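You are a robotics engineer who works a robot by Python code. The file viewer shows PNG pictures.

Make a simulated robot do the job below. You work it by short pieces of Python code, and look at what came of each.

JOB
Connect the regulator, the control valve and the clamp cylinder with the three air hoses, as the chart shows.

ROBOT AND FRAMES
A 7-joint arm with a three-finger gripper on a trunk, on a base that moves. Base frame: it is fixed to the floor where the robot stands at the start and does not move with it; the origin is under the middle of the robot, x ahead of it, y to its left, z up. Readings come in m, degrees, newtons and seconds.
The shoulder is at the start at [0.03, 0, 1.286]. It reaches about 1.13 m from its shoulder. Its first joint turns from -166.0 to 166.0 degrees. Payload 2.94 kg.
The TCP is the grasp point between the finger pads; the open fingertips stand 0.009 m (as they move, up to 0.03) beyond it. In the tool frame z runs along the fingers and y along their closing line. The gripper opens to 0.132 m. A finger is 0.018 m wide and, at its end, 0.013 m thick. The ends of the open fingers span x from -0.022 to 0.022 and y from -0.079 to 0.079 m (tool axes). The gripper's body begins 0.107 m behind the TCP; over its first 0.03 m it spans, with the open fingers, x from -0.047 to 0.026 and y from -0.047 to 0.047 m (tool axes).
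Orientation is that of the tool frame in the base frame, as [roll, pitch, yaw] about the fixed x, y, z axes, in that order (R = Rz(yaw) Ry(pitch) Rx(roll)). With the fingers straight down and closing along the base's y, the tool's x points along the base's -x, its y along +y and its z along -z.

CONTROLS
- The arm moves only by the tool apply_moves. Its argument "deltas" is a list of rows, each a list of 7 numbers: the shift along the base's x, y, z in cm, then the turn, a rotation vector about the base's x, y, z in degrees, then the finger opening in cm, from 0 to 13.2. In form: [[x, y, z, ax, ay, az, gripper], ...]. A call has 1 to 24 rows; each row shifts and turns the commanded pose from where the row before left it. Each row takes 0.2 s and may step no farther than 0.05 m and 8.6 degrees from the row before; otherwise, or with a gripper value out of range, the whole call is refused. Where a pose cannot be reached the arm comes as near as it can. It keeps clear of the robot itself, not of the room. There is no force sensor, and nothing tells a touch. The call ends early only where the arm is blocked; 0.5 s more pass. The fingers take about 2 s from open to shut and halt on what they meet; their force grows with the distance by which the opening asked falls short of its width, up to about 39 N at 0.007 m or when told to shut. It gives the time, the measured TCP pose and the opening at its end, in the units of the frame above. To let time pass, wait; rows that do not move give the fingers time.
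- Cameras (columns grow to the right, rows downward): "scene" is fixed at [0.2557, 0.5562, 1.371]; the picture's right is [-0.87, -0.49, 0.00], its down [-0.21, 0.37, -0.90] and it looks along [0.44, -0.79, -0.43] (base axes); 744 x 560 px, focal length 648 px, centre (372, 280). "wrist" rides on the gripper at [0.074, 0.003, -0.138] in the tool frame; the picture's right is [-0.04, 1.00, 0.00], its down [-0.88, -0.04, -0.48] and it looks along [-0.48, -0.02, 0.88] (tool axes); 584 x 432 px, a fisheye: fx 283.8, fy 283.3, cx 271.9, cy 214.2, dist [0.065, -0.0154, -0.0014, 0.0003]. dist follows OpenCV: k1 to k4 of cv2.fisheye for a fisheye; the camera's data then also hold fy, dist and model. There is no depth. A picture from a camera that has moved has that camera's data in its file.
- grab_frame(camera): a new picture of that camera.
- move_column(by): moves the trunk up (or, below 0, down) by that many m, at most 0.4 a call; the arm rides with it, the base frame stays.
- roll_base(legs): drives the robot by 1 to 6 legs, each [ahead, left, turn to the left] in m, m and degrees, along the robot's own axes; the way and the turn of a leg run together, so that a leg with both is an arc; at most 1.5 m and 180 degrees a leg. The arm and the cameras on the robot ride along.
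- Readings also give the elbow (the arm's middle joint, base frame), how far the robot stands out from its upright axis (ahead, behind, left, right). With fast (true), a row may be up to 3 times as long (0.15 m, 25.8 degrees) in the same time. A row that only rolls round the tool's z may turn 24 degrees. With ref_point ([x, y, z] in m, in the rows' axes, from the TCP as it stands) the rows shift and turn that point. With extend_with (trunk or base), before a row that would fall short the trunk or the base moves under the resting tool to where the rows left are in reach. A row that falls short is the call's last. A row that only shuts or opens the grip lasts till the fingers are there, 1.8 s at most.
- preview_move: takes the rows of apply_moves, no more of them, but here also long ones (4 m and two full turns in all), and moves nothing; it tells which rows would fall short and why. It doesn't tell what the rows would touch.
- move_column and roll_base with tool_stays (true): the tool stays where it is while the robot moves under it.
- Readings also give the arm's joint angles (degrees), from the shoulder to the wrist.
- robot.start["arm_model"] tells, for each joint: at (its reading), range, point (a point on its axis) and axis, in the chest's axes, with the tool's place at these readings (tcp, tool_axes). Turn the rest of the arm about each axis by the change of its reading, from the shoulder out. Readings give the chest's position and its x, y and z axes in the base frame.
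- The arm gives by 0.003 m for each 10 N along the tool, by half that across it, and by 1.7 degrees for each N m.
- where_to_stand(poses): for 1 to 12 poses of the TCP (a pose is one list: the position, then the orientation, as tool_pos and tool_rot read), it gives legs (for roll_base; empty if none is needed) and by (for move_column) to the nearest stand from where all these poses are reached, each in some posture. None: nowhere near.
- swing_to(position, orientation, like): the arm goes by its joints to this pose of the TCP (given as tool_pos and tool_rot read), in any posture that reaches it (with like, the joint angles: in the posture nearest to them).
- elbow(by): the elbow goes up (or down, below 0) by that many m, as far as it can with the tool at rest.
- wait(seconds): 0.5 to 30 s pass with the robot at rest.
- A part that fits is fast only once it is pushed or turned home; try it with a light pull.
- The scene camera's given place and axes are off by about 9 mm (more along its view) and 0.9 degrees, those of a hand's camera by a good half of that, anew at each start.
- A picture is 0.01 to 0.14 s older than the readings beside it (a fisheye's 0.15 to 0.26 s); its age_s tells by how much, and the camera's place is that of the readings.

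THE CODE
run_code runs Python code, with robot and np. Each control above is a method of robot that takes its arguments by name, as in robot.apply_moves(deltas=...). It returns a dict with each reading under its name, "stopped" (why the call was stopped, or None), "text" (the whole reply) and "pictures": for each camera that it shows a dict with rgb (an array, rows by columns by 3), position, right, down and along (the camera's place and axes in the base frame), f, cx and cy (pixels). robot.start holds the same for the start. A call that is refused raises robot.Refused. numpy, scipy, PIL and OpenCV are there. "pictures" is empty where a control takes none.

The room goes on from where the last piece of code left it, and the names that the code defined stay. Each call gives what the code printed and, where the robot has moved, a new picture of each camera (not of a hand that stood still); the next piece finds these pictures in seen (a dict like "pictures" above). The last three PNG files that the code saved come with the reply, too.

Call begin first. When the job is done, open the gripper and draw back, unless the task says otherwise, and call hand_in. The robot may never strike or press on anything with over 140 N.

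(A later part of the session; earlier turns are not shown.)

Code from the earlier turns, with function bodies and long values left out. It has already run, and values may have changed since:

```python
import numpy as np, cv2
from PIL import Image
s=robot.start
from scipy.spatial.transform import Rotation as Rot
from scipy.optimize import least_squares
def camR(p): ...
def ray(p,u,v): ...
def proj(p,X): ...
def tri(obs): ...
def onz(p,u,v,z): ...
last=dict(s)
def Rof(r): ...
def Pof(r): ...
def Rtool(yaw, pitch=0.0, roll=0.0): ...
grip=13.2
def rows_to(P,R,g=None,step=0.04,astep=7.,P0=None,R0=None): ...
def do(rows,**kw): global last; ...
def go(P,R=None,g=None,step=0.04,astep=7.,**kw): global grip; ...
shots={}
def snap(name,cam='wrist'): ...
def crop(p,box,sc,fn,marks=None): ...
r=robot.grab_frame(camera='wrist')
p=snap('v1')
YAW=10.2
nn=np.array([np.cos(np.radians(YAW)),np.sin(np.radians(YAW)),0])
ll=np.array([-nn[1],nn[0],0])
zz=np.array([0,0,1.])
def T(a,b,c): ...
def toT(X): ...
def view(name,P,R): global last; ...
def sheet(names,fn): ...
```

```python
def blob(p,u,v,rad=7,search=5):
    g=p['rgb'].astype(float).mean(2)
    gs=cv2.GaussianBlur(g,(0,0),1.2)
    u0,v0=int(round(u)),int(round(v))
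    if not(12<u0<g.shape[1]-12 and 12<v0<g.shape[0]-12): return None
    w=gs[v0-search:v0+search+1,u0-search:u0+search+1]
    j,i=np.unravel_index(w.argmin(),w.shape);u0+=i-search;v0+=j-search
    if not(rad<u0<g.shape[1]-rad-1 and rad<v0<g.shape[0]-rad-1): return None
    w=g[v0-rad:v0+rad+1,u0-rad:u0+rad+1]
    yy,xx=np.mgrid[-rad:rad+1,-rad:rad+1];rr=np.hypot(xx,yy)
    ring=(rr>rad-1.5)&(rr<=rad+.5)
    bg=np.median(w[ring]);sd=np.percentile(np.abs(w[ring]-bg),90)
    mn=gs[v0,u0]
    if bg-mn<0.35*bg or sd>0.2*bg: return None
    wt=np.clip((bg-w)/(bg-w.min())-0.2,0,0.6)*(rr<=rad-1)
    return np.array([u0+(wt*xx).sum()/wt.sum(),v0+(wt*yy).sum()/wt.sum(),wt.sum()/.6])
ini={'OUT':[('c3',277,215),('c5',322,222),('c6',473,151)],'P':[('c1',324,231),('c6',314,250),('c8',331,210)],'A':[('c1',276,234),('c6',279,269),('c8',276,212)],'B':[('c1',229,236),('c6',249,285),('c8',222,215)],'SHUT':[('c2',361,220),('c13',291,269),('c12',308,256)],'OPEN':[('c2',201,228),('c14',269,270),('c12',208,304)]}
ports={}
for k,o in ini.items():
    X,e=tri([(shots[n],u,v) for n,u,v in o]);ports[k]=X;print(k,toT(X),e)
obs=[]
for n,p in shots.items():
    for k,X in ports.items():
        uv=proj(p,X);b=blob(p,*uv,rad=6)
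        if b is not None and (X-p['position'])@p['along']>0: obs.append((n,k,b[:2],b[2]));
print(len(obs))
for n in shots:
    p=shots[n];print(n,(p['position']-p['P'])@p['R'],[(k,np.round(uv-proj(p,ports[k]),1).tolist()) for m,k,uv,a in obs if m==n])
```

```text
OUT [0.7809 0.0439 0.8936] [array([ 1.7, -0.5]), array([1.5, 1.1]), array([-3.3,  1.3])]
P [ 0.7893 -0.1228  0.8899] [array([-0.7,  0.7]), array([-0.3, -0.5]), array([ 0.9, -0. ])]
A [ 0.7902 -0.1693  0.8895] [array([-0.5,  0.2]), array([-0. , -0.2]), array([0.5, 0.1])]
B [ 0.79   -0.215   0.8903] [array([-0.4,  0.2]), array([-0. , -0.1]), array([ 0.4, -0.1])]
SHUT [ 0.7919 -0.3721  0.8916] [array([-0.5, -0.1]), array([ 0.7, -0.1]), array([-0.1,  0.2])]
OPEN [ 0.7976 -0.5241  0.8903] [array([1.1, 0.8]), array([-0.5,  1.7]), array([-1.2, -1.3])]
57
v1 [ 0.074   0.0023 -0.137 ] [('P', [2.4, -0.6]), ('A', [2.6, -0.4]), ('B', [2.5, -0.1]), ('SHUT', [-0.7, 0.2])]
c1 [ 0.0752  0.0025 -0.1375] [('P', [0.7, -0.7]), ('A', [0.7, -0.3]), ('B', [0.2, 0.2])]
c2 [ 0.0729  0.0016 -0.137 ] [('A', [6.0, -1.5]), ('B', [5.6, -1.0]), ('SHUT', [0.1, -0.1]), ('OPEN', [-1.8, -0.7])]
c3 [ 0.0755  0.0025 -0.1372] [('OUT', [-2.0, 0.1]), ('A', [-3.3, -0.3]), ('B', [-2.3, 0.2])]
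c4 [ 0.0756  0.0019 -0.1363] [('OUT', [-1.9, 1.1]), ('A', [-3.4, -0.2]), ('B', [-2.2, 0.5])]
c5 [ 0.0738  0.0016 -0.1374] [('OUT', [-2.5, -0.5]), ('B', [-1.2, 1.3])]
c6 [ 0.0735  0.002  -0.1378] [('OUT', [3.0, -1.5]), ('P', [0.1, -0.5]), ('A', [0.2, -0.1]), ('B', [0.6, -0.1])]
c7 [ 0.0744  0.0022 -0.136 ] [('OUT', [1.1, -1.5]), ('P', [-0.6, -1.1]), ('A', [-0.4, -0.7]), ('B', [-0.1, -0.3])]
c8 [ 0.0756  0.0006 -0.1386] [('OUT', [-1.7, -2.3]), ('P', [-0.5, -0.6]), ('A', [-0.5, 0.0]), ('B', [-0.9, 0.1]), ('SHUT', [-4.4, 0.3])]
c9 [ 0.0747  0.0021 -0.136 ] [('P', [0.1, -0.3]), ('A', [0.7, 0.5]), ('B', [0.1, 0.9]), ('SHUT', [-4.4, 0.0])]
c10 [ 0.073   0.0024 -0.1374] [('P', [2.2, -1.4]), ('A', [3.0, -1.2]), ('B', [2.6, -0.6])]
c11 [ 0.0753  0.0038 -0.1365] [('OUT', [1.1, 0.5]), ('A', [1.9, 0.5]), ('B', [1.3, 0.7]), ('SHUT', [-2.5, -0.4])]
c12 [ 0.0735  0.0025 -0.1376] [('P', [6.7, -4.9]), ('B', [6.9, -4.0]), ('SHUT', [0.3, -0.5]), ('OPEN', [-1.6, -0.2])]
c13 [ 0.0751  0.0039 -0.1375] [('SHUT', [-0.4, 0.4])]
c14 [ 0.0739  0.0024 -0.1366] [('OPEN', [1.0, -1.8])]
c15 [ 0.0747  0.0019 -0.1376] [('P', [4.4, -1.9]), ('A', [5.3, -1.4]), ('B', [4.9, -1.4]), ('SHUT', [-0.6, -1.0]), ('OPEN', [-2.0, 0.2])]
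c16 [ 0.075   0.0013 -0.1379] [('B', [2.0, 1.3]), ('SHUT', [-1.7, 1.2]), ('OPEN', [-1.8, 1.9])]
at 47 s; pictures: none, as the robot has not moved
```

```python
keys=list(ports)
Rc_nom=np.mean([shots[n]['R'].T@camR(shots[n]) for n in shots],0);Rc_nom=Rot.from_matrix(Rc_nom).as_matrix()
tc_nom=np.mean([(shots[n]['position']-shots[n]['P'])@shots[n]['R'] for n in shots],0)
print(Rc_nom,tc_nom)
for n in shots: print(n,np.round(Rot.from_matrix(Rc_nom.T@shots[n]['R'].T@camR(shots[n])).as_rotvec(degrees=True),2),end='; ')
def cor(p,x,mode=0):
    q=dict(p)
    if mode==0: R=Rot.from_matrix(camR(p)).as_matrix();t=np.array(p['position'])
    else: R=p['R']@Rc_nom;t=p['P']+p['R']@tc_nom
    q['position']=t+R@x[:3];R=R@Rot.from_rotvec(x[3:6]).as_matrix()
    q['right'],q['down'],q['along']=R.T
    return q
def res(x,mode):
    C={n:cor(shots[n],x,mode) for n in shots}
    return np.concatenate([proj(C[n],x[6+3*keys.index(k):9+3*keys.index(k)])-uv for n,k,uv,a in obs])
for mode in (1,0):
    f=least_squares(res,np.r_[np.zeros(6),np.concatenate([ports[k] for k in keys])],args=(mode,),loss='soft_l1',f_scale=.5,x_scale=0.001)
    print('\nmode',mode,'rms',np.sqrt((f.fun**2).mean()),f.x[:3]*1000,np.degrees(f.x[3:6]))
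    print(toT(f.x[6:].reshape(-1,3)))
for (n,k,uv,a),e in zip(obs,f.fun.reshape(-1,2)): print(n,k,np.round(e,1),end='; ')
```

```text
[[-0.0426 -0.8788 -0.4753]
 [ 0.9991 -0.0378 -0.0197]
 [-0.0006 -0.4757  0.8796]] [ 0.0745  0.0022 -0.1372]
v1 [-0.05  0.09  0.02]; c1 [-0.07 -0.09  0.07]; c2 [-0.01 -0.17  0.12]; c3 [-0.05  0.11 -0.08]; c4 [0.09 0.11 0.06]; c5 [-0.09  0.04  0.06]; c6 [ 0.1  -0.01 -0.06]; c7 [-0.02 -0.02 -0.13]; c8 [ 0.08 -0.17  0.04]; c9 [ 0.08  0.03 -0.1 ]; c10 [ 0.01 -0.11  0.18]; c11 [-0.04  0.05 -0.06]; c12 [0.04 0.09 0.1 ]; c13 [-0.15 -0.12 -0.03]; c14 [ 0.    0.04 -0.02]; c15 [ 0.09 -0.01 -0.14]; c16 [-0.01  0.13 -0.04]; 
mode 1 rms 0.6141017443834937 [5.1835 2.887  2.9552] [-0.3204 -0.2854  0.2924]
[[ 0.7875  0.0459  0.8947]
 [ 0.789  -0.1196  0.8955]
 [ 0.7897 -0.1646  0.8958]
 [ 0.7905 -0.2098  0.8956]
 [ 0.7932 -0.3698  0.8957]
 [ 0.7956 -0.5194  0.8961]]

mode 0 rms 0.5341177913495531 [3.55   2.6702 4.0328] [-0.1574 -0.3442  0.2104]
[[ 0.7859  0.0438  0.8933]
 [ 0.789  -0.1218  0.8936]
 [ 0.7898 -0.1668  0.8936]
 [ 0.7905 -0.2118  0.8939]
 [ 0.7937 -0.3716  0.894 ]
 [ 0.7958 -0.5215  0.8949]]
v1 P [-0.6  0.1]; v1 A [-0.3  0. ]; v1 B [-0.3  0.1]; v1 SHUT [0.2 0.1]; c1 P [-0.1 -0.4]; c1 A [ 0.1 -0.6]; c1 B [ 0.3 -0.4]; c2 A [-0.1 -0.6]; c2 B [ 0.1 -0.6]; c2 SHUT [ 0.2 -0.7]; c2 OPEN [ 0.2 -0.8]; c3 OUT [-0.   0.3]; c3 A [0.3 0.1]; c3 B [0.3 0.1]; c4 OUT [-0.6  0.4]; c4 A [-0.7  0.2]; c4 B [-0.6  0.1]; c5 OUT [ 0.4 -1.2]; c5 B [ 0.1 -0.4]; c6 OUT [-0.7 -0.6]; c6 P [-0.1 -0.3]; c6 A [ 0.  -0.4]; c6 B [ 0.1 -0.2]; c7 OUT [0.6 0.3]; c7 P [0.4 0.4]; c7 A [0.4 0.3]; c7 B [0.4 0.3]; c8 OUT [0.6 0.1]; c8 P [0.8 0.1]; c8 A [ 1.2 -0.1]; c8 B [1.3 0.1]; c8 SHUT [ 1.9 -0. ]; c9 P [0.2 1. ]; c9 A [-0.1  0.8]; c9 B [-0.3  0.8]; c9 SHUT [-1. -0.]; c10 P [-0.6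 -0.2]; c10 A [-0.7 -0.2]; c10 B [-0.7 -0.2]; c11 OUT [-0.2 -0. ]; c11 A [-0.9 -0.1]; c11 B [-0.9  0. ]; c11 SHUT [-0.1  0.2]; c12 P [-1. -0.]; c12 B [-0.5 -0. ]; c12 SHUT [0.1 0.1]; c12 OPEN [-0.1  0.5]; c13 SHUT [-1.2  0.1]; c14 OPEN [-0.6  0.6]; c15 P [0.1 0.5]; c15 A [0.1 0.4]; c15 B [0.1 0.5]; c15 SHUT [0.4 0.1]; c15 OPEN [0.5 0.2]; c16 B [ 0.6 -0.3]; c16 SHUT [ 0.3 -1. ]; c16 OPEN [ 0.3 -1.5];
at 47 s; pictures: none, as the robot has not moved
```

```python
def go(P,R=None,g=None,step=0.04,astep=7.,quiet=False,**kw):
    global grip
    if g is not None: grip=g
    R=Rof(last) if R is None else R
    do(rows_to(P,R,None,step,astep),**kw)
    e=Pof(last)-P; er=Rot.from_matrix(Rof(last)@R.T).as_rotvec(degrees=True)
    if not quiet: print('at T',toT(Pof(last)),'err mm',np.round(toT(e)*1000,1),'rot err',np.round(er,1),'open',last['opening'],'t',last['t'])
    if np.linalg.norm(e)>0.01 or np.linalg.norm(er)>3: print(last['text']); raise RuntimeError('short')
    return last
def setg(g,n=1):
    global grip
    grip=g; do([[0,0,0,0,0,0,g]]*n); print('open',last['opening'])
def wait(t=0.6):
    global last
    last=robot.wait(seconds=t)
go(T(0.6,-0.3,1.08),Rtool(YAW,0))
go([0.45,0.2,1.12],Rtool(29,0))
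for g in (13.2,4.0,1.6,0):
    setg(g);wait();snap('gs%d'%(g*10),'scene');snap('gw%d'%(g*10))
print(last['text'])
ims=[crop(shots['gs%d'%g],(272,200,472,460),2,None,[proj(shots['gs%d'%g],shots['gs%d'%g]['P'])]) for g in (132,40,16,0)]
Image.fromarray(np.hstack(ims)).save('a.png')
ims=[crop(shots['gw%d'%g],(172,130,392,400),2,None) for g in (132,40,16,0)]
Image.fromarray(np.hstack(ims)).save('b.png')
```

```text
at T [ 0.5983 -0.3016  1.0803] err mm [-1.7 -1.6  0.3] rot err [-0.4 -0.1 -0.1] open 0.1322 t 48.9
at T [0.4795 0.1166 1.1197] err mm [ 1.2 -0.5 -0.3] rot err [0.3 0.1 0.2] open 0.1322 t 52.5
open 0.1322
open 0.0395
open 0.0155
open 0.0
t: 59.0
tool_pos: [0.452, 0.2002, 1.1192]
tool_rot: [179.9, -0.1, -150.7]
opening: 0.0
joint angles: [-25.3, 25.0, -12.4, 131.1, 0.3, 36.1, -4.2]
elbow: [0.1941, 0.0769, 1.6986]
trunk travel left (down, up): [-0.35, 0.19]
robot x, y, heading: [0.0005, 0.0005, -0.0]
stands out: [0.517, 0.27, 0.277, 0.27]
chest position: [0.005, 0.0023, 1.2855]
chest axes: [[1.0, 0.0, -0.0038], [0.0, 1.0, -0.0025], [0.0038, 0.0025, 1.0]]
at 59 s; pictures: scene, wrist, a.png, b.png
```

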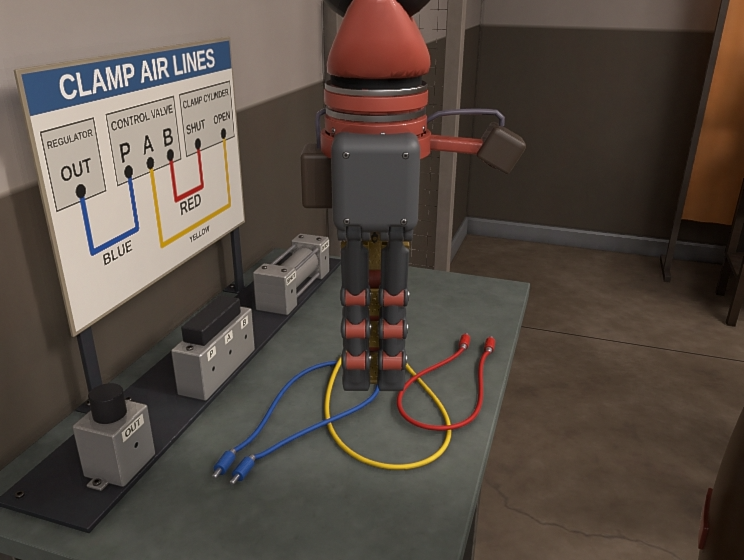

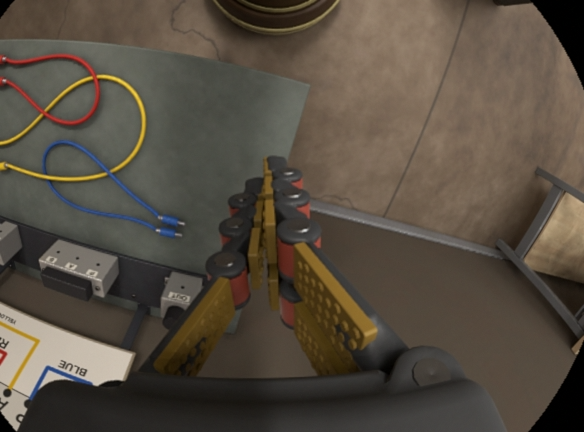

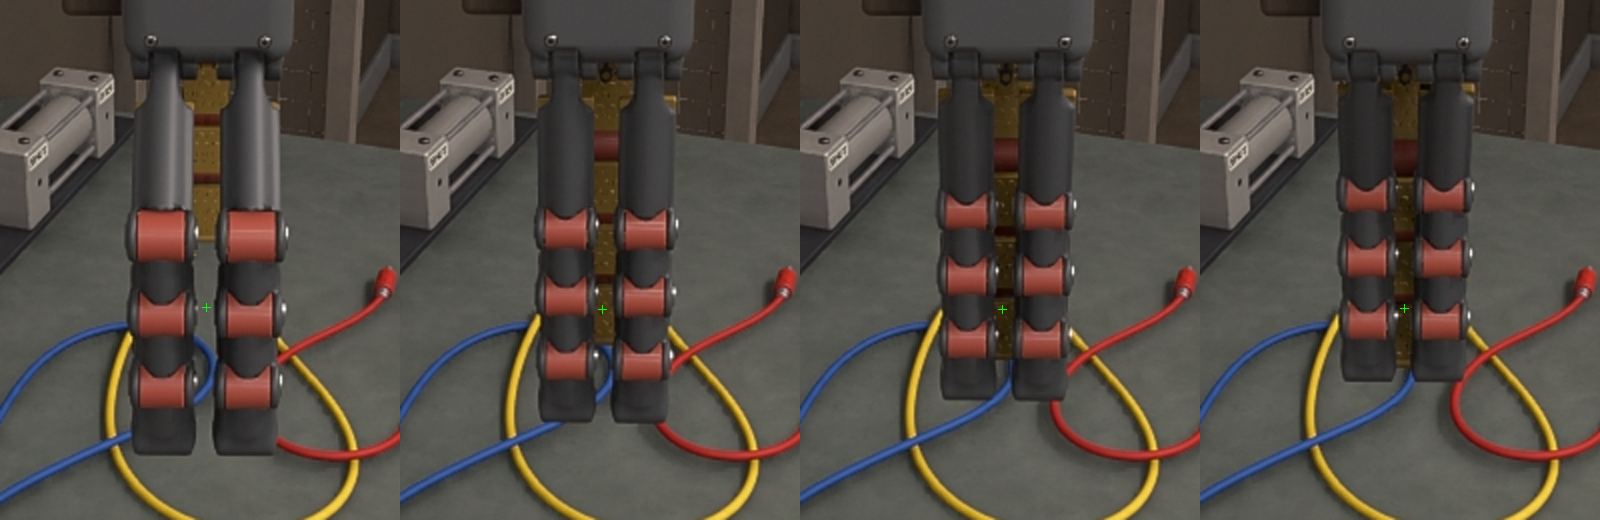

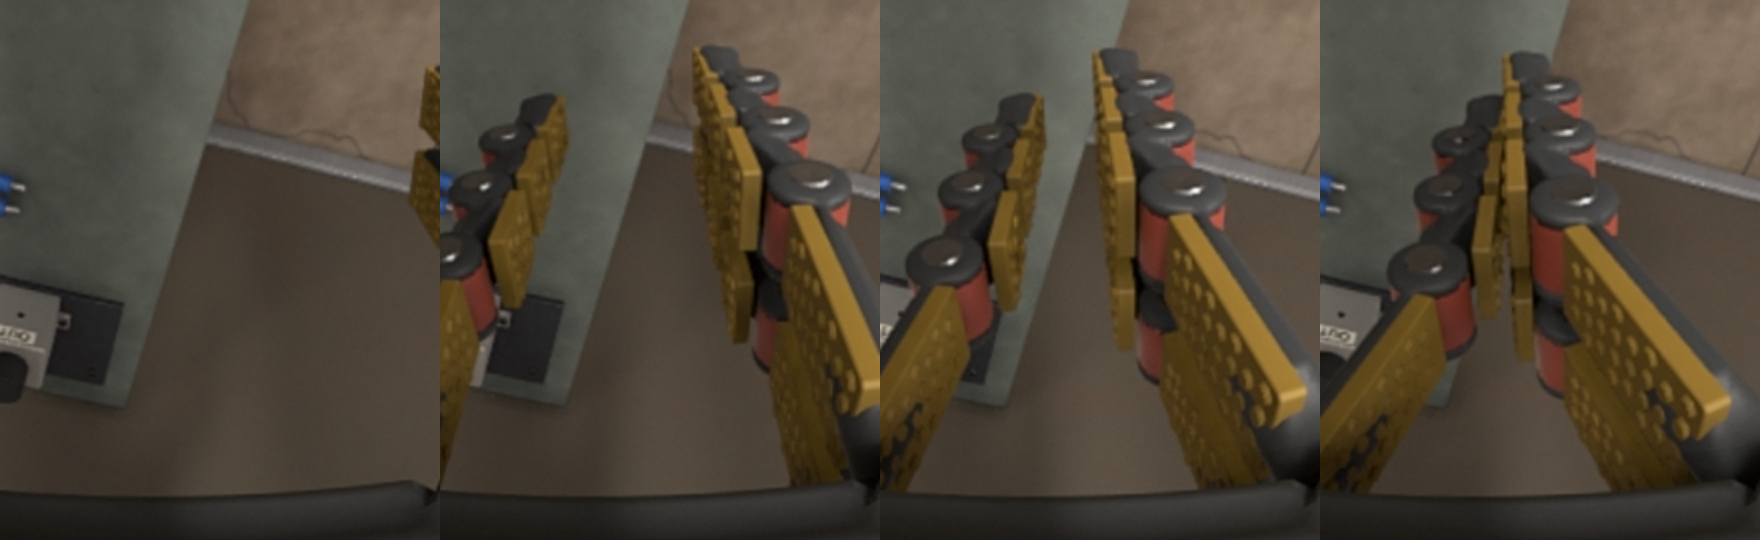

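```python
go([0.45,0.2,1.2],Rtool(119,0))
for g in (0,1.6,3.0,4.0,13.2):
    setg(g);wait();snap('hs%d'%(g*10),'scene');snap('hw%d'%(g*10))
ims=[crop(shots['hs%d'%g],(312,90,432,320),3,None,[proj(shots['hs%d'%g],shots['hs%d'%g]['P']+np.array([0,0,-d])) for d in (0,.01,.02,.03)]) for g in (0,16,30,40)]
Image.fromarray(np.hstack(ims)).save('a.png')
crop(shots['hs132'],(222,90,522,320),3,'b.png',[proj(shots['hs132'],shots['hs132']['P']+np.array([0,0,-d])) for d in (0,.01,.02,.03)]);
```

```text
at T [0.4759 0.1183 1.2004] err mm [-2.4  1.1  0.4] rot err [-0.   0.1 -0.1] open 0.0 t 62.2
open 0.0
open 0.016
open 0.0298
open 0.0402
open 0.1322
at 70 s; pictures: scene, wrist, a.png, b.png
```

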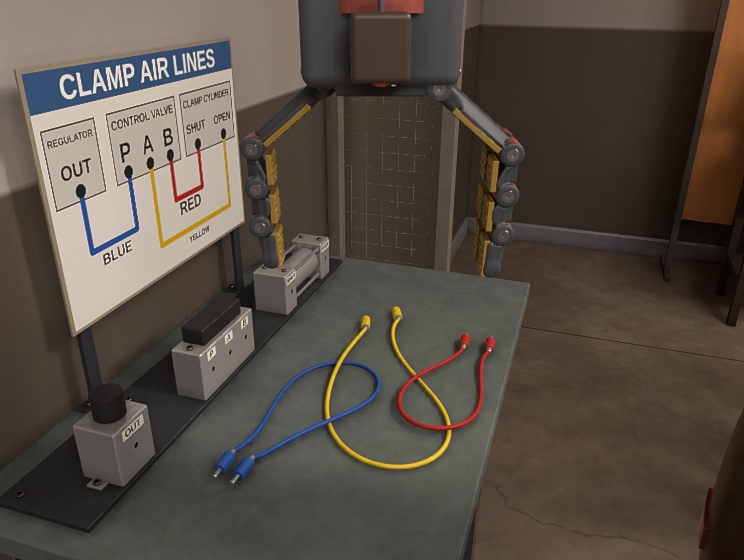

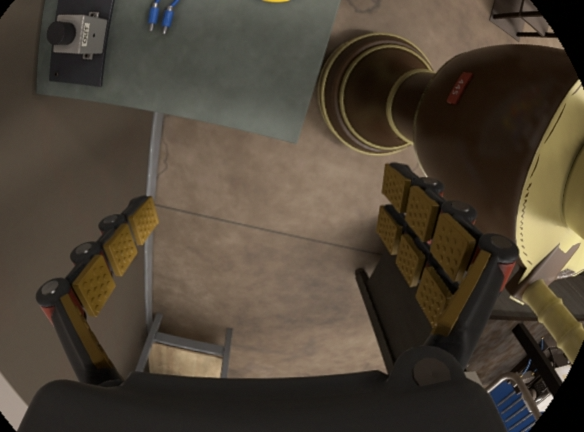

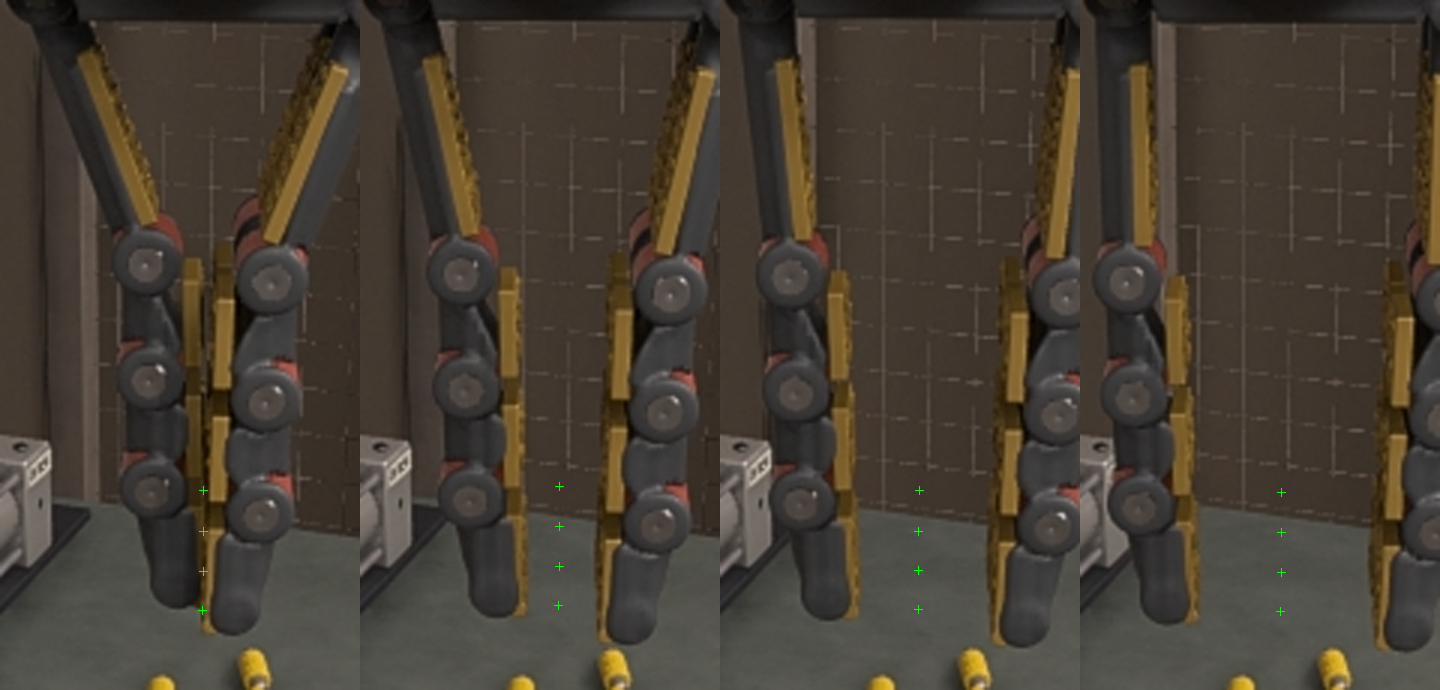

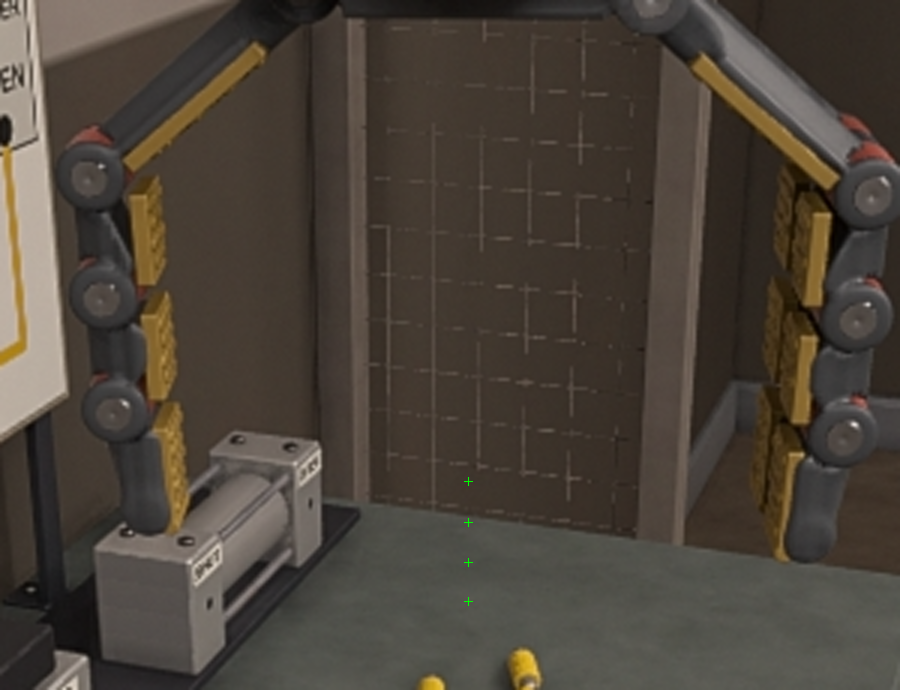

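```python
from skimage import measure
```

```text
Traceback (most recent call last):
  File "code11", line 2, in <module>
    from skimage import measure
ModuleNotFoundError: No module named 'skimage'
at 70 s; pictures: none, as the robot has not moved
```

```python
a=crop(shots['c4'],(180,85,280,170),8,None);b=crop(shots['c13'],(160,0,320,110),6,None)
Image.fromarray(a).save('a.png');Image.fromarray(b).save('b.png')
crop(shots['c8'],(190,170,370,290),6,'c.png');
```

```text
at 70 s; pictures: a.png, b.png, c.png
```

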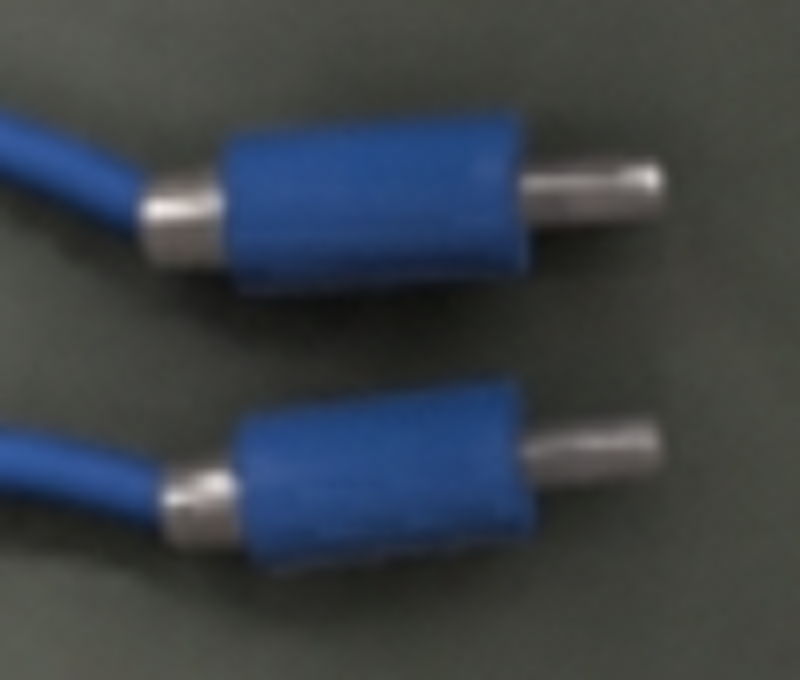

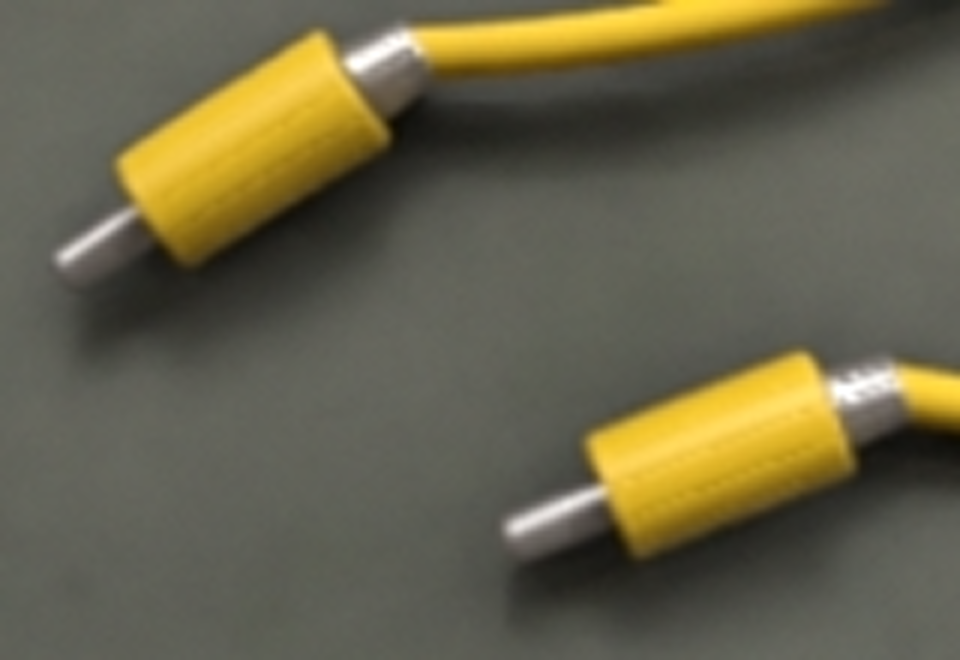

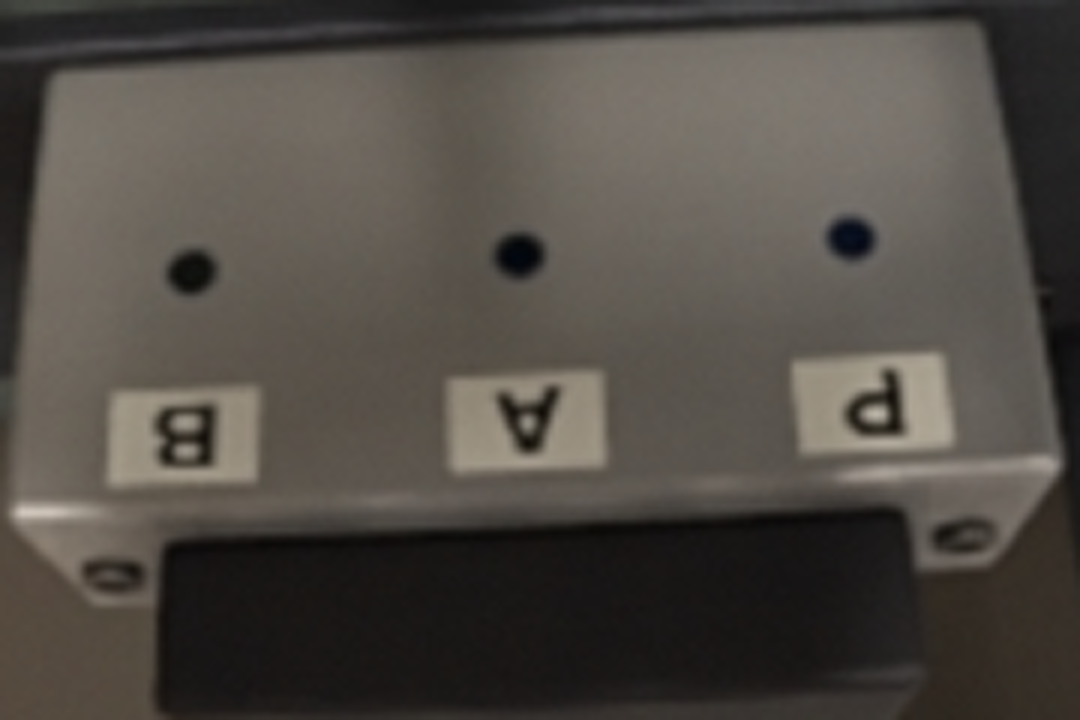

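```python
from scipy.spatial import ConvexHull
from scipy.ndimage import map_coordinates, gaussian_filter
def score(p,col):
    a=p['rgb'].astype(float);R,G,B=a[...,0],a[...,1],a[...,2]
    return {'r':R-(G+B)/2,'y':(R+G)/2-B,'b':B-(R+G)/2}[col]
def frame(d):
    d=d/np.linalg.norm(d);a=np.cross([0,0,1.],d);a/=np.linalg.norm(a);return d,a,np.cross(d,a)
TH=np.linspace(0,2*np.pi,48,endpoint=False)
def cylpts(c,d,r,s0,s1):
    d,a,b=frame(d);ring=r*(np.outer(np.cos(TH),a)+np.outer(np.sin(TH),b))
    return np.vstack([c+d*s0+ring,c+d*s1+ring])
def hull(p,pts):
    uv=proj(p,pts);h=ConvexHull(uv);return uv[h.vertices],h.equations
def sdist(p,pts,q):
    v,eq=hull(p,pts);return (q@eq[:,:2].T+eq[:,2]).max(1)
def dirv(yaw,pit=0): 
    return np.array([np.cos(np.radians(yaw))*np.cos(np.radians(pit)),np.sin(np.radians(yaw))*np.cos(np.radians(pit)),np.sin(np.radians(pit))])
def edges(p,col,pts,w=4,step=2.0):
    sc=score(p,col);v,eq=hull(p,pts);out=[]
    if v.min()<w+2 or v[:,0].max()>sc.shape[1]-w-2 or v[:,1].max()>sc.shape[0]-w-2: return np.zeros((0,2))
    v2=np.vstack([v,v[:1]]);L=np.r_[0,np.cumsum(np.linalg.norm(np.diff(v2,axis=0),axis=1))]
    ts=np.arange(-w,w+.01,.25)
    for t in np.arange(0,L[-1],step):
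        i=np.searchsorted(L,t,'right')-1;e=v2[i+1]-v2[i];q=v2[i]+e*(t-L[i])/(L[i+1]-L[i]);n=np.array([e[1],-e[0]])/np.linalg.norm(e)
        P=q+np.outer(ts,n);pr=map_coordinates(sc,[P[:,1],P[:,0]],order=1)
        g=-np.gradient(gaussian_filter(pr,2));k=g.argmax()
        if k<4 or k>len(ts)-5: continue
        if pr[:k].max()<30 or pr[k:].min()>0.4*pr[:k].max(): continue
        kk=slice(max(k-5,0),k+6);gg=np.clip(g[kk]-0.5*g[k],0,None)
        out.append(q+n*(ts[kk]*gg).sum()/gg.sum())
    return np.array(out).reshape(-1,2)
xh=f.x[:6].copy()
names=[n for n in shots if n[0] in 'vc']
C={n:cor(shots[n],xh) for n in names}
plug0={}
for k,(n,a,b) in {'b1':('c4',(210,146),(246,143)),'b2':('c4',(208,111),(245,109)),'y1':('c13',(300,68),(262,83)),'y2':('c13',(219,14),(185,35)),'r1':('v1',(181,98),(162,102)),'r2':('v1',(175,67),(155,72))}.items():
    A=onz(C[n],*a,.856);B=onz(C[n],*b,.856);d=B-A
    plug0[k]=np.r_[(A+B)/2,np.degrees(np.arctan2(d[1],d[0]))];print(k,toT((A+B)/2),plug0[k][3],np.linalg.norm(d))
ims=[]
for n in ['c4','c5','c6','c13','c15','c16']:
    mk=np.vstack([hull(C[n],cylpts(q[:3],dirv(q[3]),.008,-.015,.015))[0][::8] for q in plug0.values()])
    ims.append(crop(shots[n],(0,0,584,216),1,None))
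    for u,v in mk:
        cv2.circle(ims[-1],(int(round(u)),int(round(v))),1,(0,255,0),-1)
Image.fromarray(np.vstack([np.hstack(ims[i:i+2]) for i in (0,2,4)])).save('a.png')
```

```text
b1 [ 0.7035 -0.0011  0.856 ] 101.10984514146259 0.02753043009023071
b2 [0.6775 0.0004 0.856 ] 98.72154222976533 0.027096350456810973
y1 [ 0.6629 -0.3719  0.856 ] -60.6225044924929 0.02727873836549413
y2 [ 0.6239 -0.4218  0.856 ] -55.00576287067729 0.026438530367365414
r1 [ 0.4975 -0.3716  0.856 ] -75.67802994736093 0.0261326406687697
r2 [ 0.4581 -0.3748  0.856 ] -75.06669951050448 0.027117456359872165
at 70 s; pictures: a.png
```

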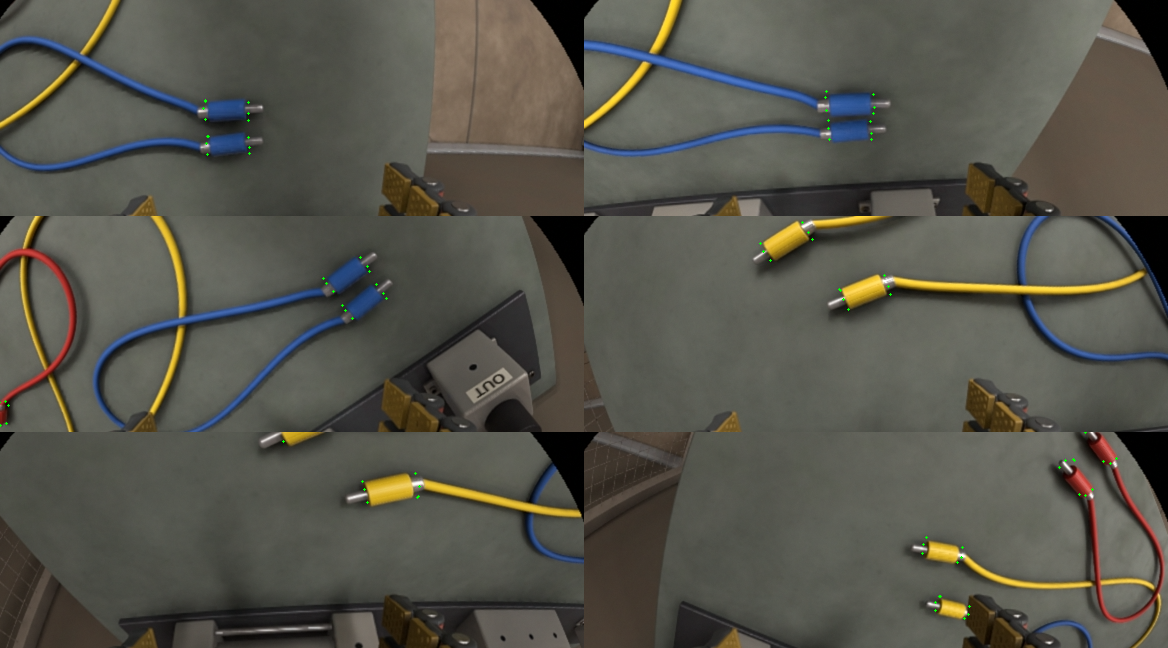

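```python
def nominal(p):
    # average of both noisy readings of the camera pose
    R1=Rot.from_matrix(camR(p));R2=Rot.from_matrix(p['R']@Rc_nom)
    R=Rot.concatenate([R1,R2]).mean().as_matrix();t=(np.array(p['position'])+p['P']+p['R']@tc_nom)/2
    return R,t
def mk(p,R,t):
    q=dict(p);q['position']=t;q['right'],q['down'],q['along']=R.T;return q
NOM={n:nominal(shots[n]) for n in names}
def camv(n,xh,dv):
    R,t=NOM[n];return mk(shots[n],R@Rot.from_rotvec(xh[3:6]+dv[3:6]).as_matrix(),t+R@xh[:3]+dv[:3])
pk=list(plug0)
def unpack(x):
    return x[:6],x[6:24].reshape(6,3),x[24:48].reshape(6,4),x[48:50],x[50:].reshape(-1,6)
x=np.r_[xh,f.x[6:],np.concatenate([np.r_[q[:3],np.radians(q[3])*.01] for q in plug0.values()]),.0075,.0135,np.zeros(6*len(names))]
for it in range(2):
    h,PP,PL,sz,DV=unpack(x);eo=[]
    for i,n in enumerate(names):
        c=camv(n,h,DV[i])
        for j,k in enumerate(pk):
            if (PL[j,:3]-c['position'])@c['along']<0.05: continue
            pts=cylpts(PL[j,:3],dirv(np.degrees(PL[j,3]*100)),sz[0],-sz[1],sz[1])
            uv=proj(c,PL[j,:3])
            if uv[1]>150 and (uv[0]<175 or uv[0]>365): continue
            e=edges(c,k[0],pts,w=3,step=3)
            if len(e)>15 and np.linalg.norm(PL[j,:3]-c['position'])<0.42: eo.append((i,j,e))
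    def res2(x):
        h,PP,PL,sz,DV=unpack(x);cs=[camv(n,h,DV[i]) for i,n in enumerate(names)]
        r=[(proj(cs[names.index(n)],PP[keys.index(k)])-uv)/.2 for n,k,uv,a in obs]
        cp=[cylpts(PL[j,:3],dirv(np.degrees(PL[j,3]*100)),sz[0],-sz[1],sz[1]) for j in range(6)]
        r+=[sdist(cs[i],cp[j],e)/1.0 for i,j,e in eo]
        r+=[(DV[:,:3]/.0005).ravel(),(DV[:,3:]/np.radians(.07)).ravel()]
        return np.concatenate(r)
    f2=least_squares(res2,x,loss='soft_l1',x_scale=.001,diff_step=None,max_nfev=12);x=f2.x
    h,PP,PL,sz,DV=unpack(x)
    print(len(eo),h[:3]*1000,np.degrees(h[3:]),sz*2000,'port rms',np.sqrt((f2.fun[:2*len(obs)]**2).mean())*.2)
print(toT(PP));print(toT(PL[:,:3]),np.degrees(PL[:,3]*100));print(DV[:,:3].std(0)*1000,np.degrees(DV[:,3:].std(0)))
cov=np.linalg.inv(f2.jac.T@f2.jac);print(np.sqrt(np.diag(cov))[:12]*1000)
```

```text
28 [3.8028 1.8729 3.9566] [-0.3055 -0.2438  0.2665] [14.2    25.5743] port rms 0.06521115671100469
30 [4.3788 1.8181 3.4555] [-0.4017 -0.2135  0.2905] [14.1202 25.2355] port rms 0.056036565124287965
[[ 0.7857  0.0452  0.8945]
 [ 0.7887 -0.12    0.8947]
 [ 0.7895 -0.1651  0.8947]
 [ 0.7904 -0.2102  0.8947]
 [ 0.7933 -0.3702  0.8948]
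 [ 0.796  -0.5201  0.8951]]
[[ 0.7029 -0.0001  0.8574]
 [ 0.6773  0.0018  0.8575]
 [ 0.6627 -0.3721  0.8576]
 [ 0.6242 -0.4208  0.8574]
 [ 0.4973 -0.3685  0.8577]
 [ 0.4578 -0.38    0.8374]] [104.0359  99.7698 -60.655  -54.854  -74.6999 -74.7668]
[0.3025 0.1846 0.5467] [0.0215 0.0254 0.0285]
[0.4976 0.625  0.5615 1.4446 1.0296 1.0123 0.5625 0.5442 0.7379 0.4781
 0.4858 0.6644]
at 70 s; pictures: none, as the robot has not moved
```

```python
XH=h.copy();ports={k:PP[i].copy() for i,k in enumerate(keys)}
YAW=11.24
nn=np.array([np.cos(np.radians(YAW)),np.sin(np.radians(YAW)),0]); ll=np.array([-nn[1],nn[0],0])
for k in ports: print(k,toT(ports[k]))
plugs={k:np.r_[PL[i,:2],.8575,np.degrees(PL[i,3]*100)] for i,k in enumerate(pk)}
RS,LS=.0072,.013
Rc=Rc_nom@Rot.from_rotvec(XH[3:]).as_matrix();tc=tc_nom+Rc_nom@XH[:3];print(tc)
def cam(p):
    R,t=nominal(p);q=mk(p,R@Rot.from_rotvec(XH[3:]).as_matrix(),t+R@XH[:3])
    q['Rt']=camR(q)@Rc.T;q['Pt']=q['position']-q['Rt']@tc
    return q
def look(name='tmp',t=0.6):
    if t: wait(t)
    return cam(snap(name))
def toolcam(p): return mk(p,Rc,tc)
def fitplug(cs,col,q0,z=.8575):
    q=np.array(q0,float)
    for it in range(4):
        E=[edges(c,col,cylpts(np.r_[q[:2],z],dirv(q[3]),RS,-LS,LS),w=(6,4,3,3)[it],step=1.5) for c in cs]
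        ff=least_squares(lambda y:np.concatenate([sdist(c,cylpts(np.r_[y[:2],z],dirv(y[2]*1e4),RS,-LS,LS),e) for c,e in zip(cs,E)]),[q[0],q[1],q[3]/1e4],loss='soft_l1',f_scale=.4,x_scale=.001)
        q=np.r_[ff.x[:2],z,ff.x[2]*1e4]
    print('plug',toT(q[:3]),round(q[3],1),'n',len(ff.fun),'rms',np.sqrt(np.mean(ff.fun**2)).round(2),'mean',ff.fun.mean().round(2))
    return q
def overlay(c,ptsl,box,sc,fn,marks=None):
    im=crop(c,box,sc,None,marks)
    for pts in ptsl:
        v,_=hull(c,pts);v=((v-box[:2]+.5)*sc-.5)
        cv2.polylines(im,[np.round(v*16).astype(np.int32)],True,(0,255,255),1,cv2.LINE_AA,4)
    if fn: Image.fromarray(im).save(fn)
    return im
STEM=.0125
def plugmodel(c,d): return [cylpts(c,d,RS,-LS,LS),cylpts(c,d,.003,LS,LS+STEM),cylpts(c,d,.0045,-LS-.008,-LS)]
def pv(P,R):
    t=robot.preview_move(deltas=[[float(x) for x in r] for r in rows_to(P,R,step=.06,astep=10)[:24]])['text'];print(t);return t
PITCH=4.
def grasp_pose(q,tipclear=.0015):
    R=Rtool(q[3],PITCH)
    # sleeve centre in tool frame
    zt=.0285+(.022+.011)*np.sin(np.radians(PITCH))+tipclear-.0075
    ct=np.array([-.011,0,zt])
    return q[:3]-R@ct,R,ct
setg(4.0)
P,R,ct=grasp_pose(plugs['y2']);print(ct,P)
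go(T(0.55,-0.3,1.1),Rtool(0,0))
pv(P+[0,0,.05],R);go(P+[0,0,.05],R)
c=look('y2a');plugs['y2']=fitplug([c],'y',plugs['y2'])
overlay(c,plugmodel(plugs['y2'][:3],dirv(plugs['y2'][3])),(200,110,360,260),6,'a.png');
```

```text
OUT [0.7864 0.0309 0.8945]
P [ 0.7864 -0.1343  0.8947]
A [ 0.7864 -0.1794  0.8947]
B [ 0.7864 -0.2245  0.8947]
SHUT [ 0.7865 -0.3845  0.8948]
OPEN [ 0.7865 -0.5345  0.8951]
[ 0.071   0.0065 -0.135 ]
open 0.0404
[-0.011   0.      0.0248] [ 0.6815 -0.2933  0.8815]
at T [ 0.5474 -0.3009  1.0976] err mm [-2.6 -0.9 -2.4] rot err [-0.2 -0.2 -0.1] open 0.0404 t 76.3
every row is in reach
at T [ 0.6124 -0.4216  0.9307] err mm [ 1.1 -1.2 -0.8] rot err [ 0.2 -0.1 -0. ] open 0.0404 t 78.5
plug [ 0.6156 -0.4326  0.8575] -55.3 n 61 rms 0.23 mean -0.08
at 79 s; pictures: scene, wrist, a.png
```

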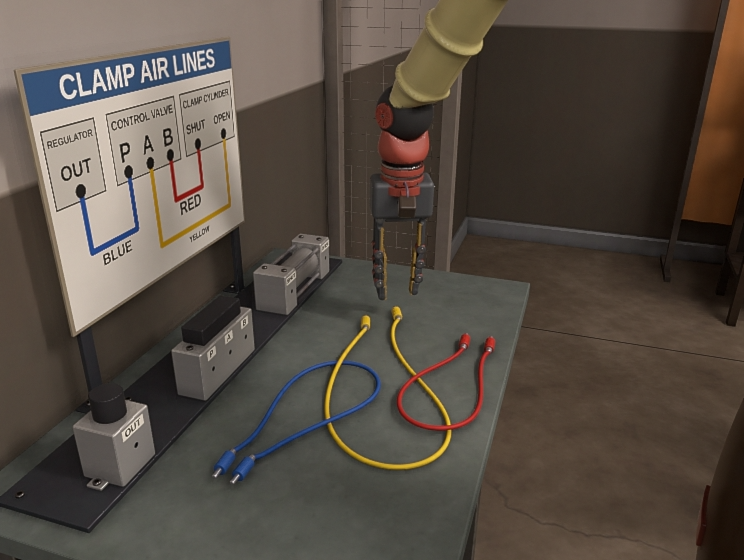

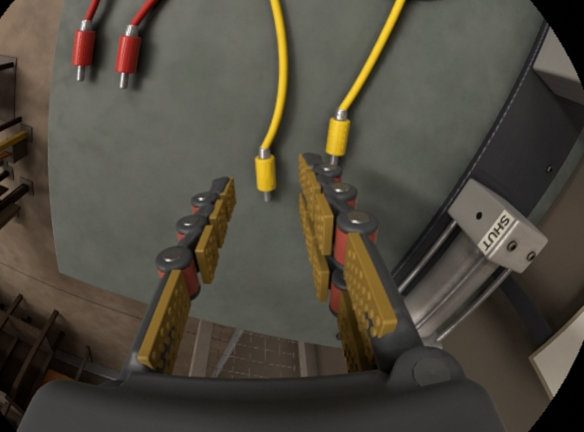

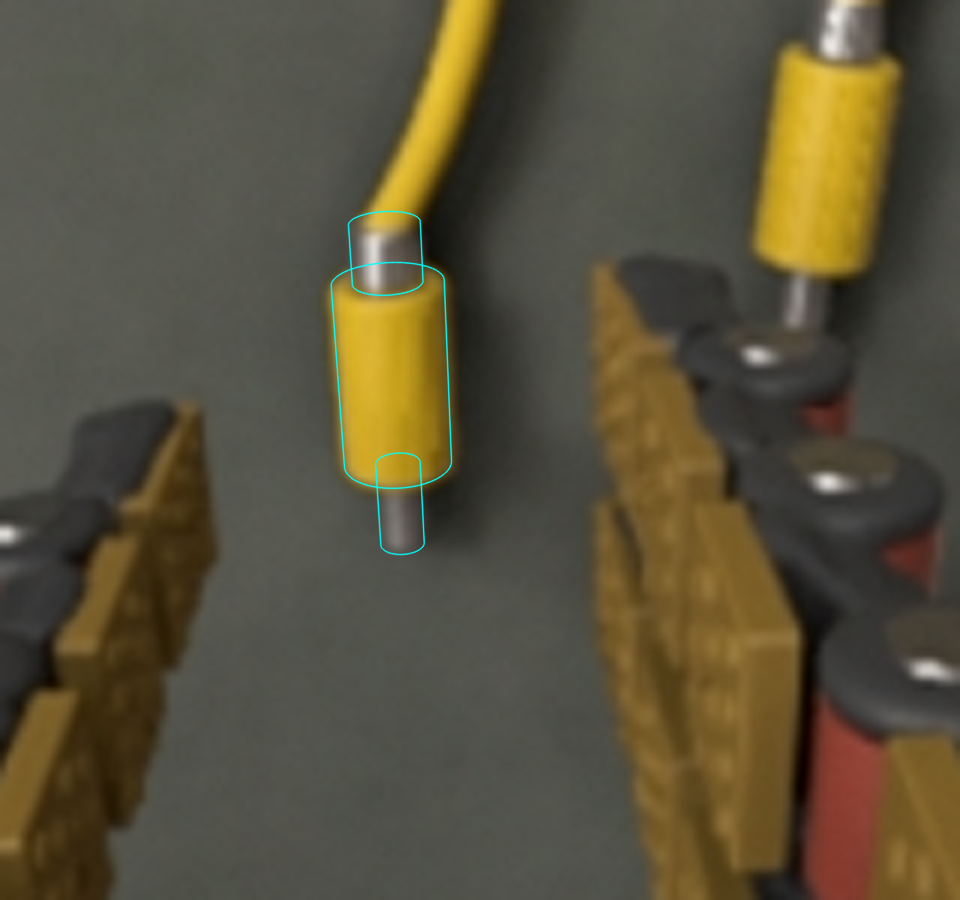

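```python
tcm=toolcam(c)
for (u,v),xx in [((299.6,153.2),.022),((233,176.6),.009)]:
    o,d=ray(tcm,u,v);print(o+d*(xx-o[0])/d[0])
for k in ('r1','r2','y1'):
    q=plugs[k].copy()
    if k=='r2': q[:3]=onz(c,84,48,.8575)
    plugs[k]=fitplug([c],k[0],q)
def box(x0,x1,y0,y1,z0,z1): return np.array([[x,y,z] for x in (x0,x1) for y in (y0,y1) for z in (z0,z1)])
ims=[]
for n,g in [('gw40',.02),('gw16',.0078)]:
    ims.append(overlay(toolcam(shots[n]),[box(.004,.022,g,g+.0001,.006,.029),box(-.022,-.004,g,g+.0001,.006,.029),box(-.009,.009,-g,-g-.0001,.006,.029)],(210,140,340,250),6,None))
Image.fromarray(np.hstack(ims)).save('a.png')
```

```text
[0.022  0.0205 0.0282]
[ 0.009  -0.0207  0.0284]
plug [ 0.4897 -0.3777  0.8575] -74.4 n 75 rms 0.33 mean 0.05
plug [ 0.451  -0.3805  0.8575] -74.0 n 71 rms 0.38 mean 0.16
plug [ 0.6552 -0.3848  0.8575] -61.1 n 66 rms 0.5 mean -0.33
at 79 s; pictures: a.png
```

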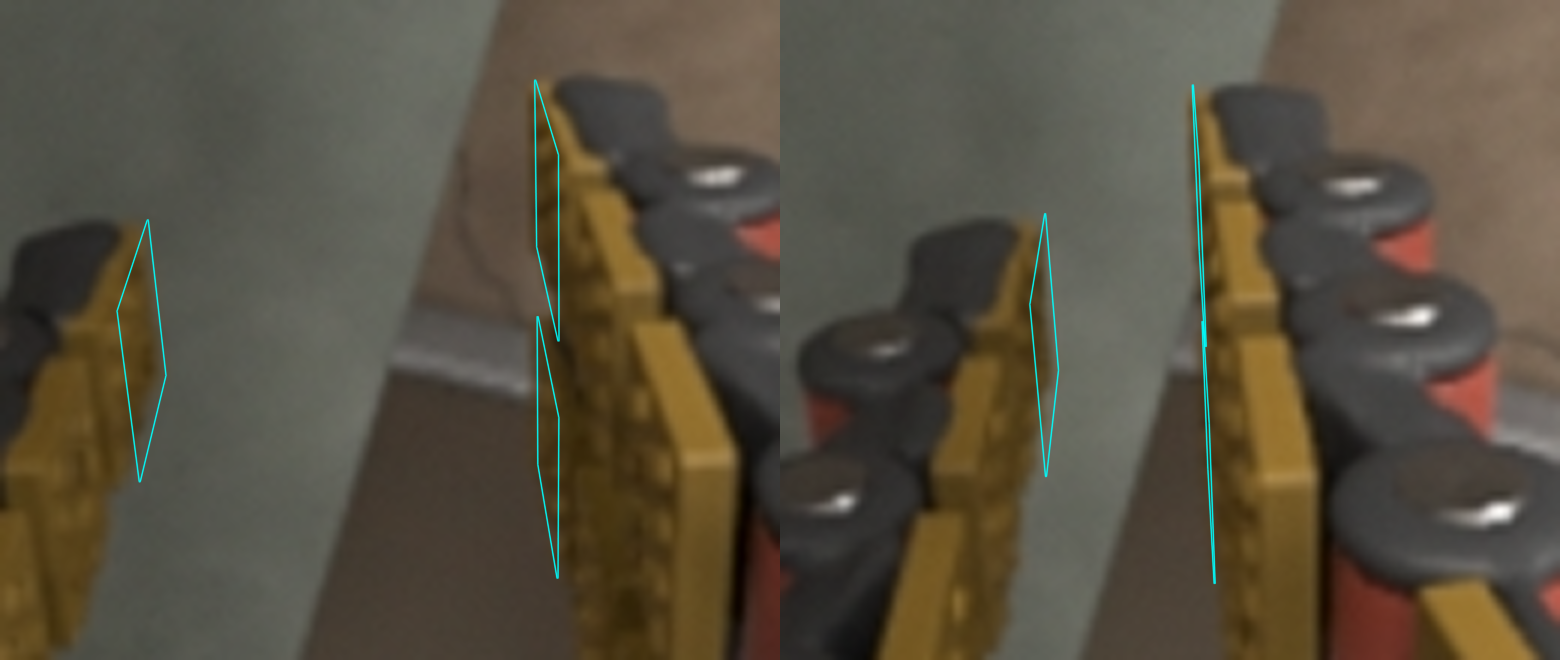

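```python
PITCH=2.;CT=np.array([-.012,0,.0222])
def grasp_pose(q):
    R=Rtool(q[3],PITCH);return q[:3]-R@CT,R
def rel(d,rv=(0,0,0),n=None,**kw):
    d=np.array(d,float);rv=np.array(rv,float)
    n=n or int(max(1,np.ceil(np.linalg.norm(d)/.03),np.ceil(np.linalg.norm(rv)/6)))
    return do([[*(d*100/n),*(rv/n),grip]]*n,**kw)
def corr(c,P,R,n=None):
    rel(P-c['Pt'],Rot.from_matrix(R@c['Rt'].T).as_rotvec(degrees=True),n)
def intool(c,q): 
    d=c['Rt'].T@dirv(q[3]);return (q[:3]-c['Pt'])@c['Rt']*1000,np.degrees(np.arctan2(d[1],-d[0])).round(1)
setg(2.8)
P,R=grasp_pose(plugs['y2'])
corr(c,P+[0,0,.006],R,4)
c=look('y2b');q=fitplug([c],'y',plugs['y2']);print(intool(c,q),c['Pt']-P)
overlay(c,plugmodel(q[:3],dirv(q[3])),(200,130,360,280),6,'a.png');
```

```text
open 0.0282
plug [ 0.616  -0.4319  0.8575] -54.5 n 74 rms 0.19 mean 0.03
(array([-12.0858,  -0.324 ,  29.2232]), np.float64(0.7)) [0.0003 0.0013 0.007 ]
at 82 s; pictures: scene, wrist, a.png
```

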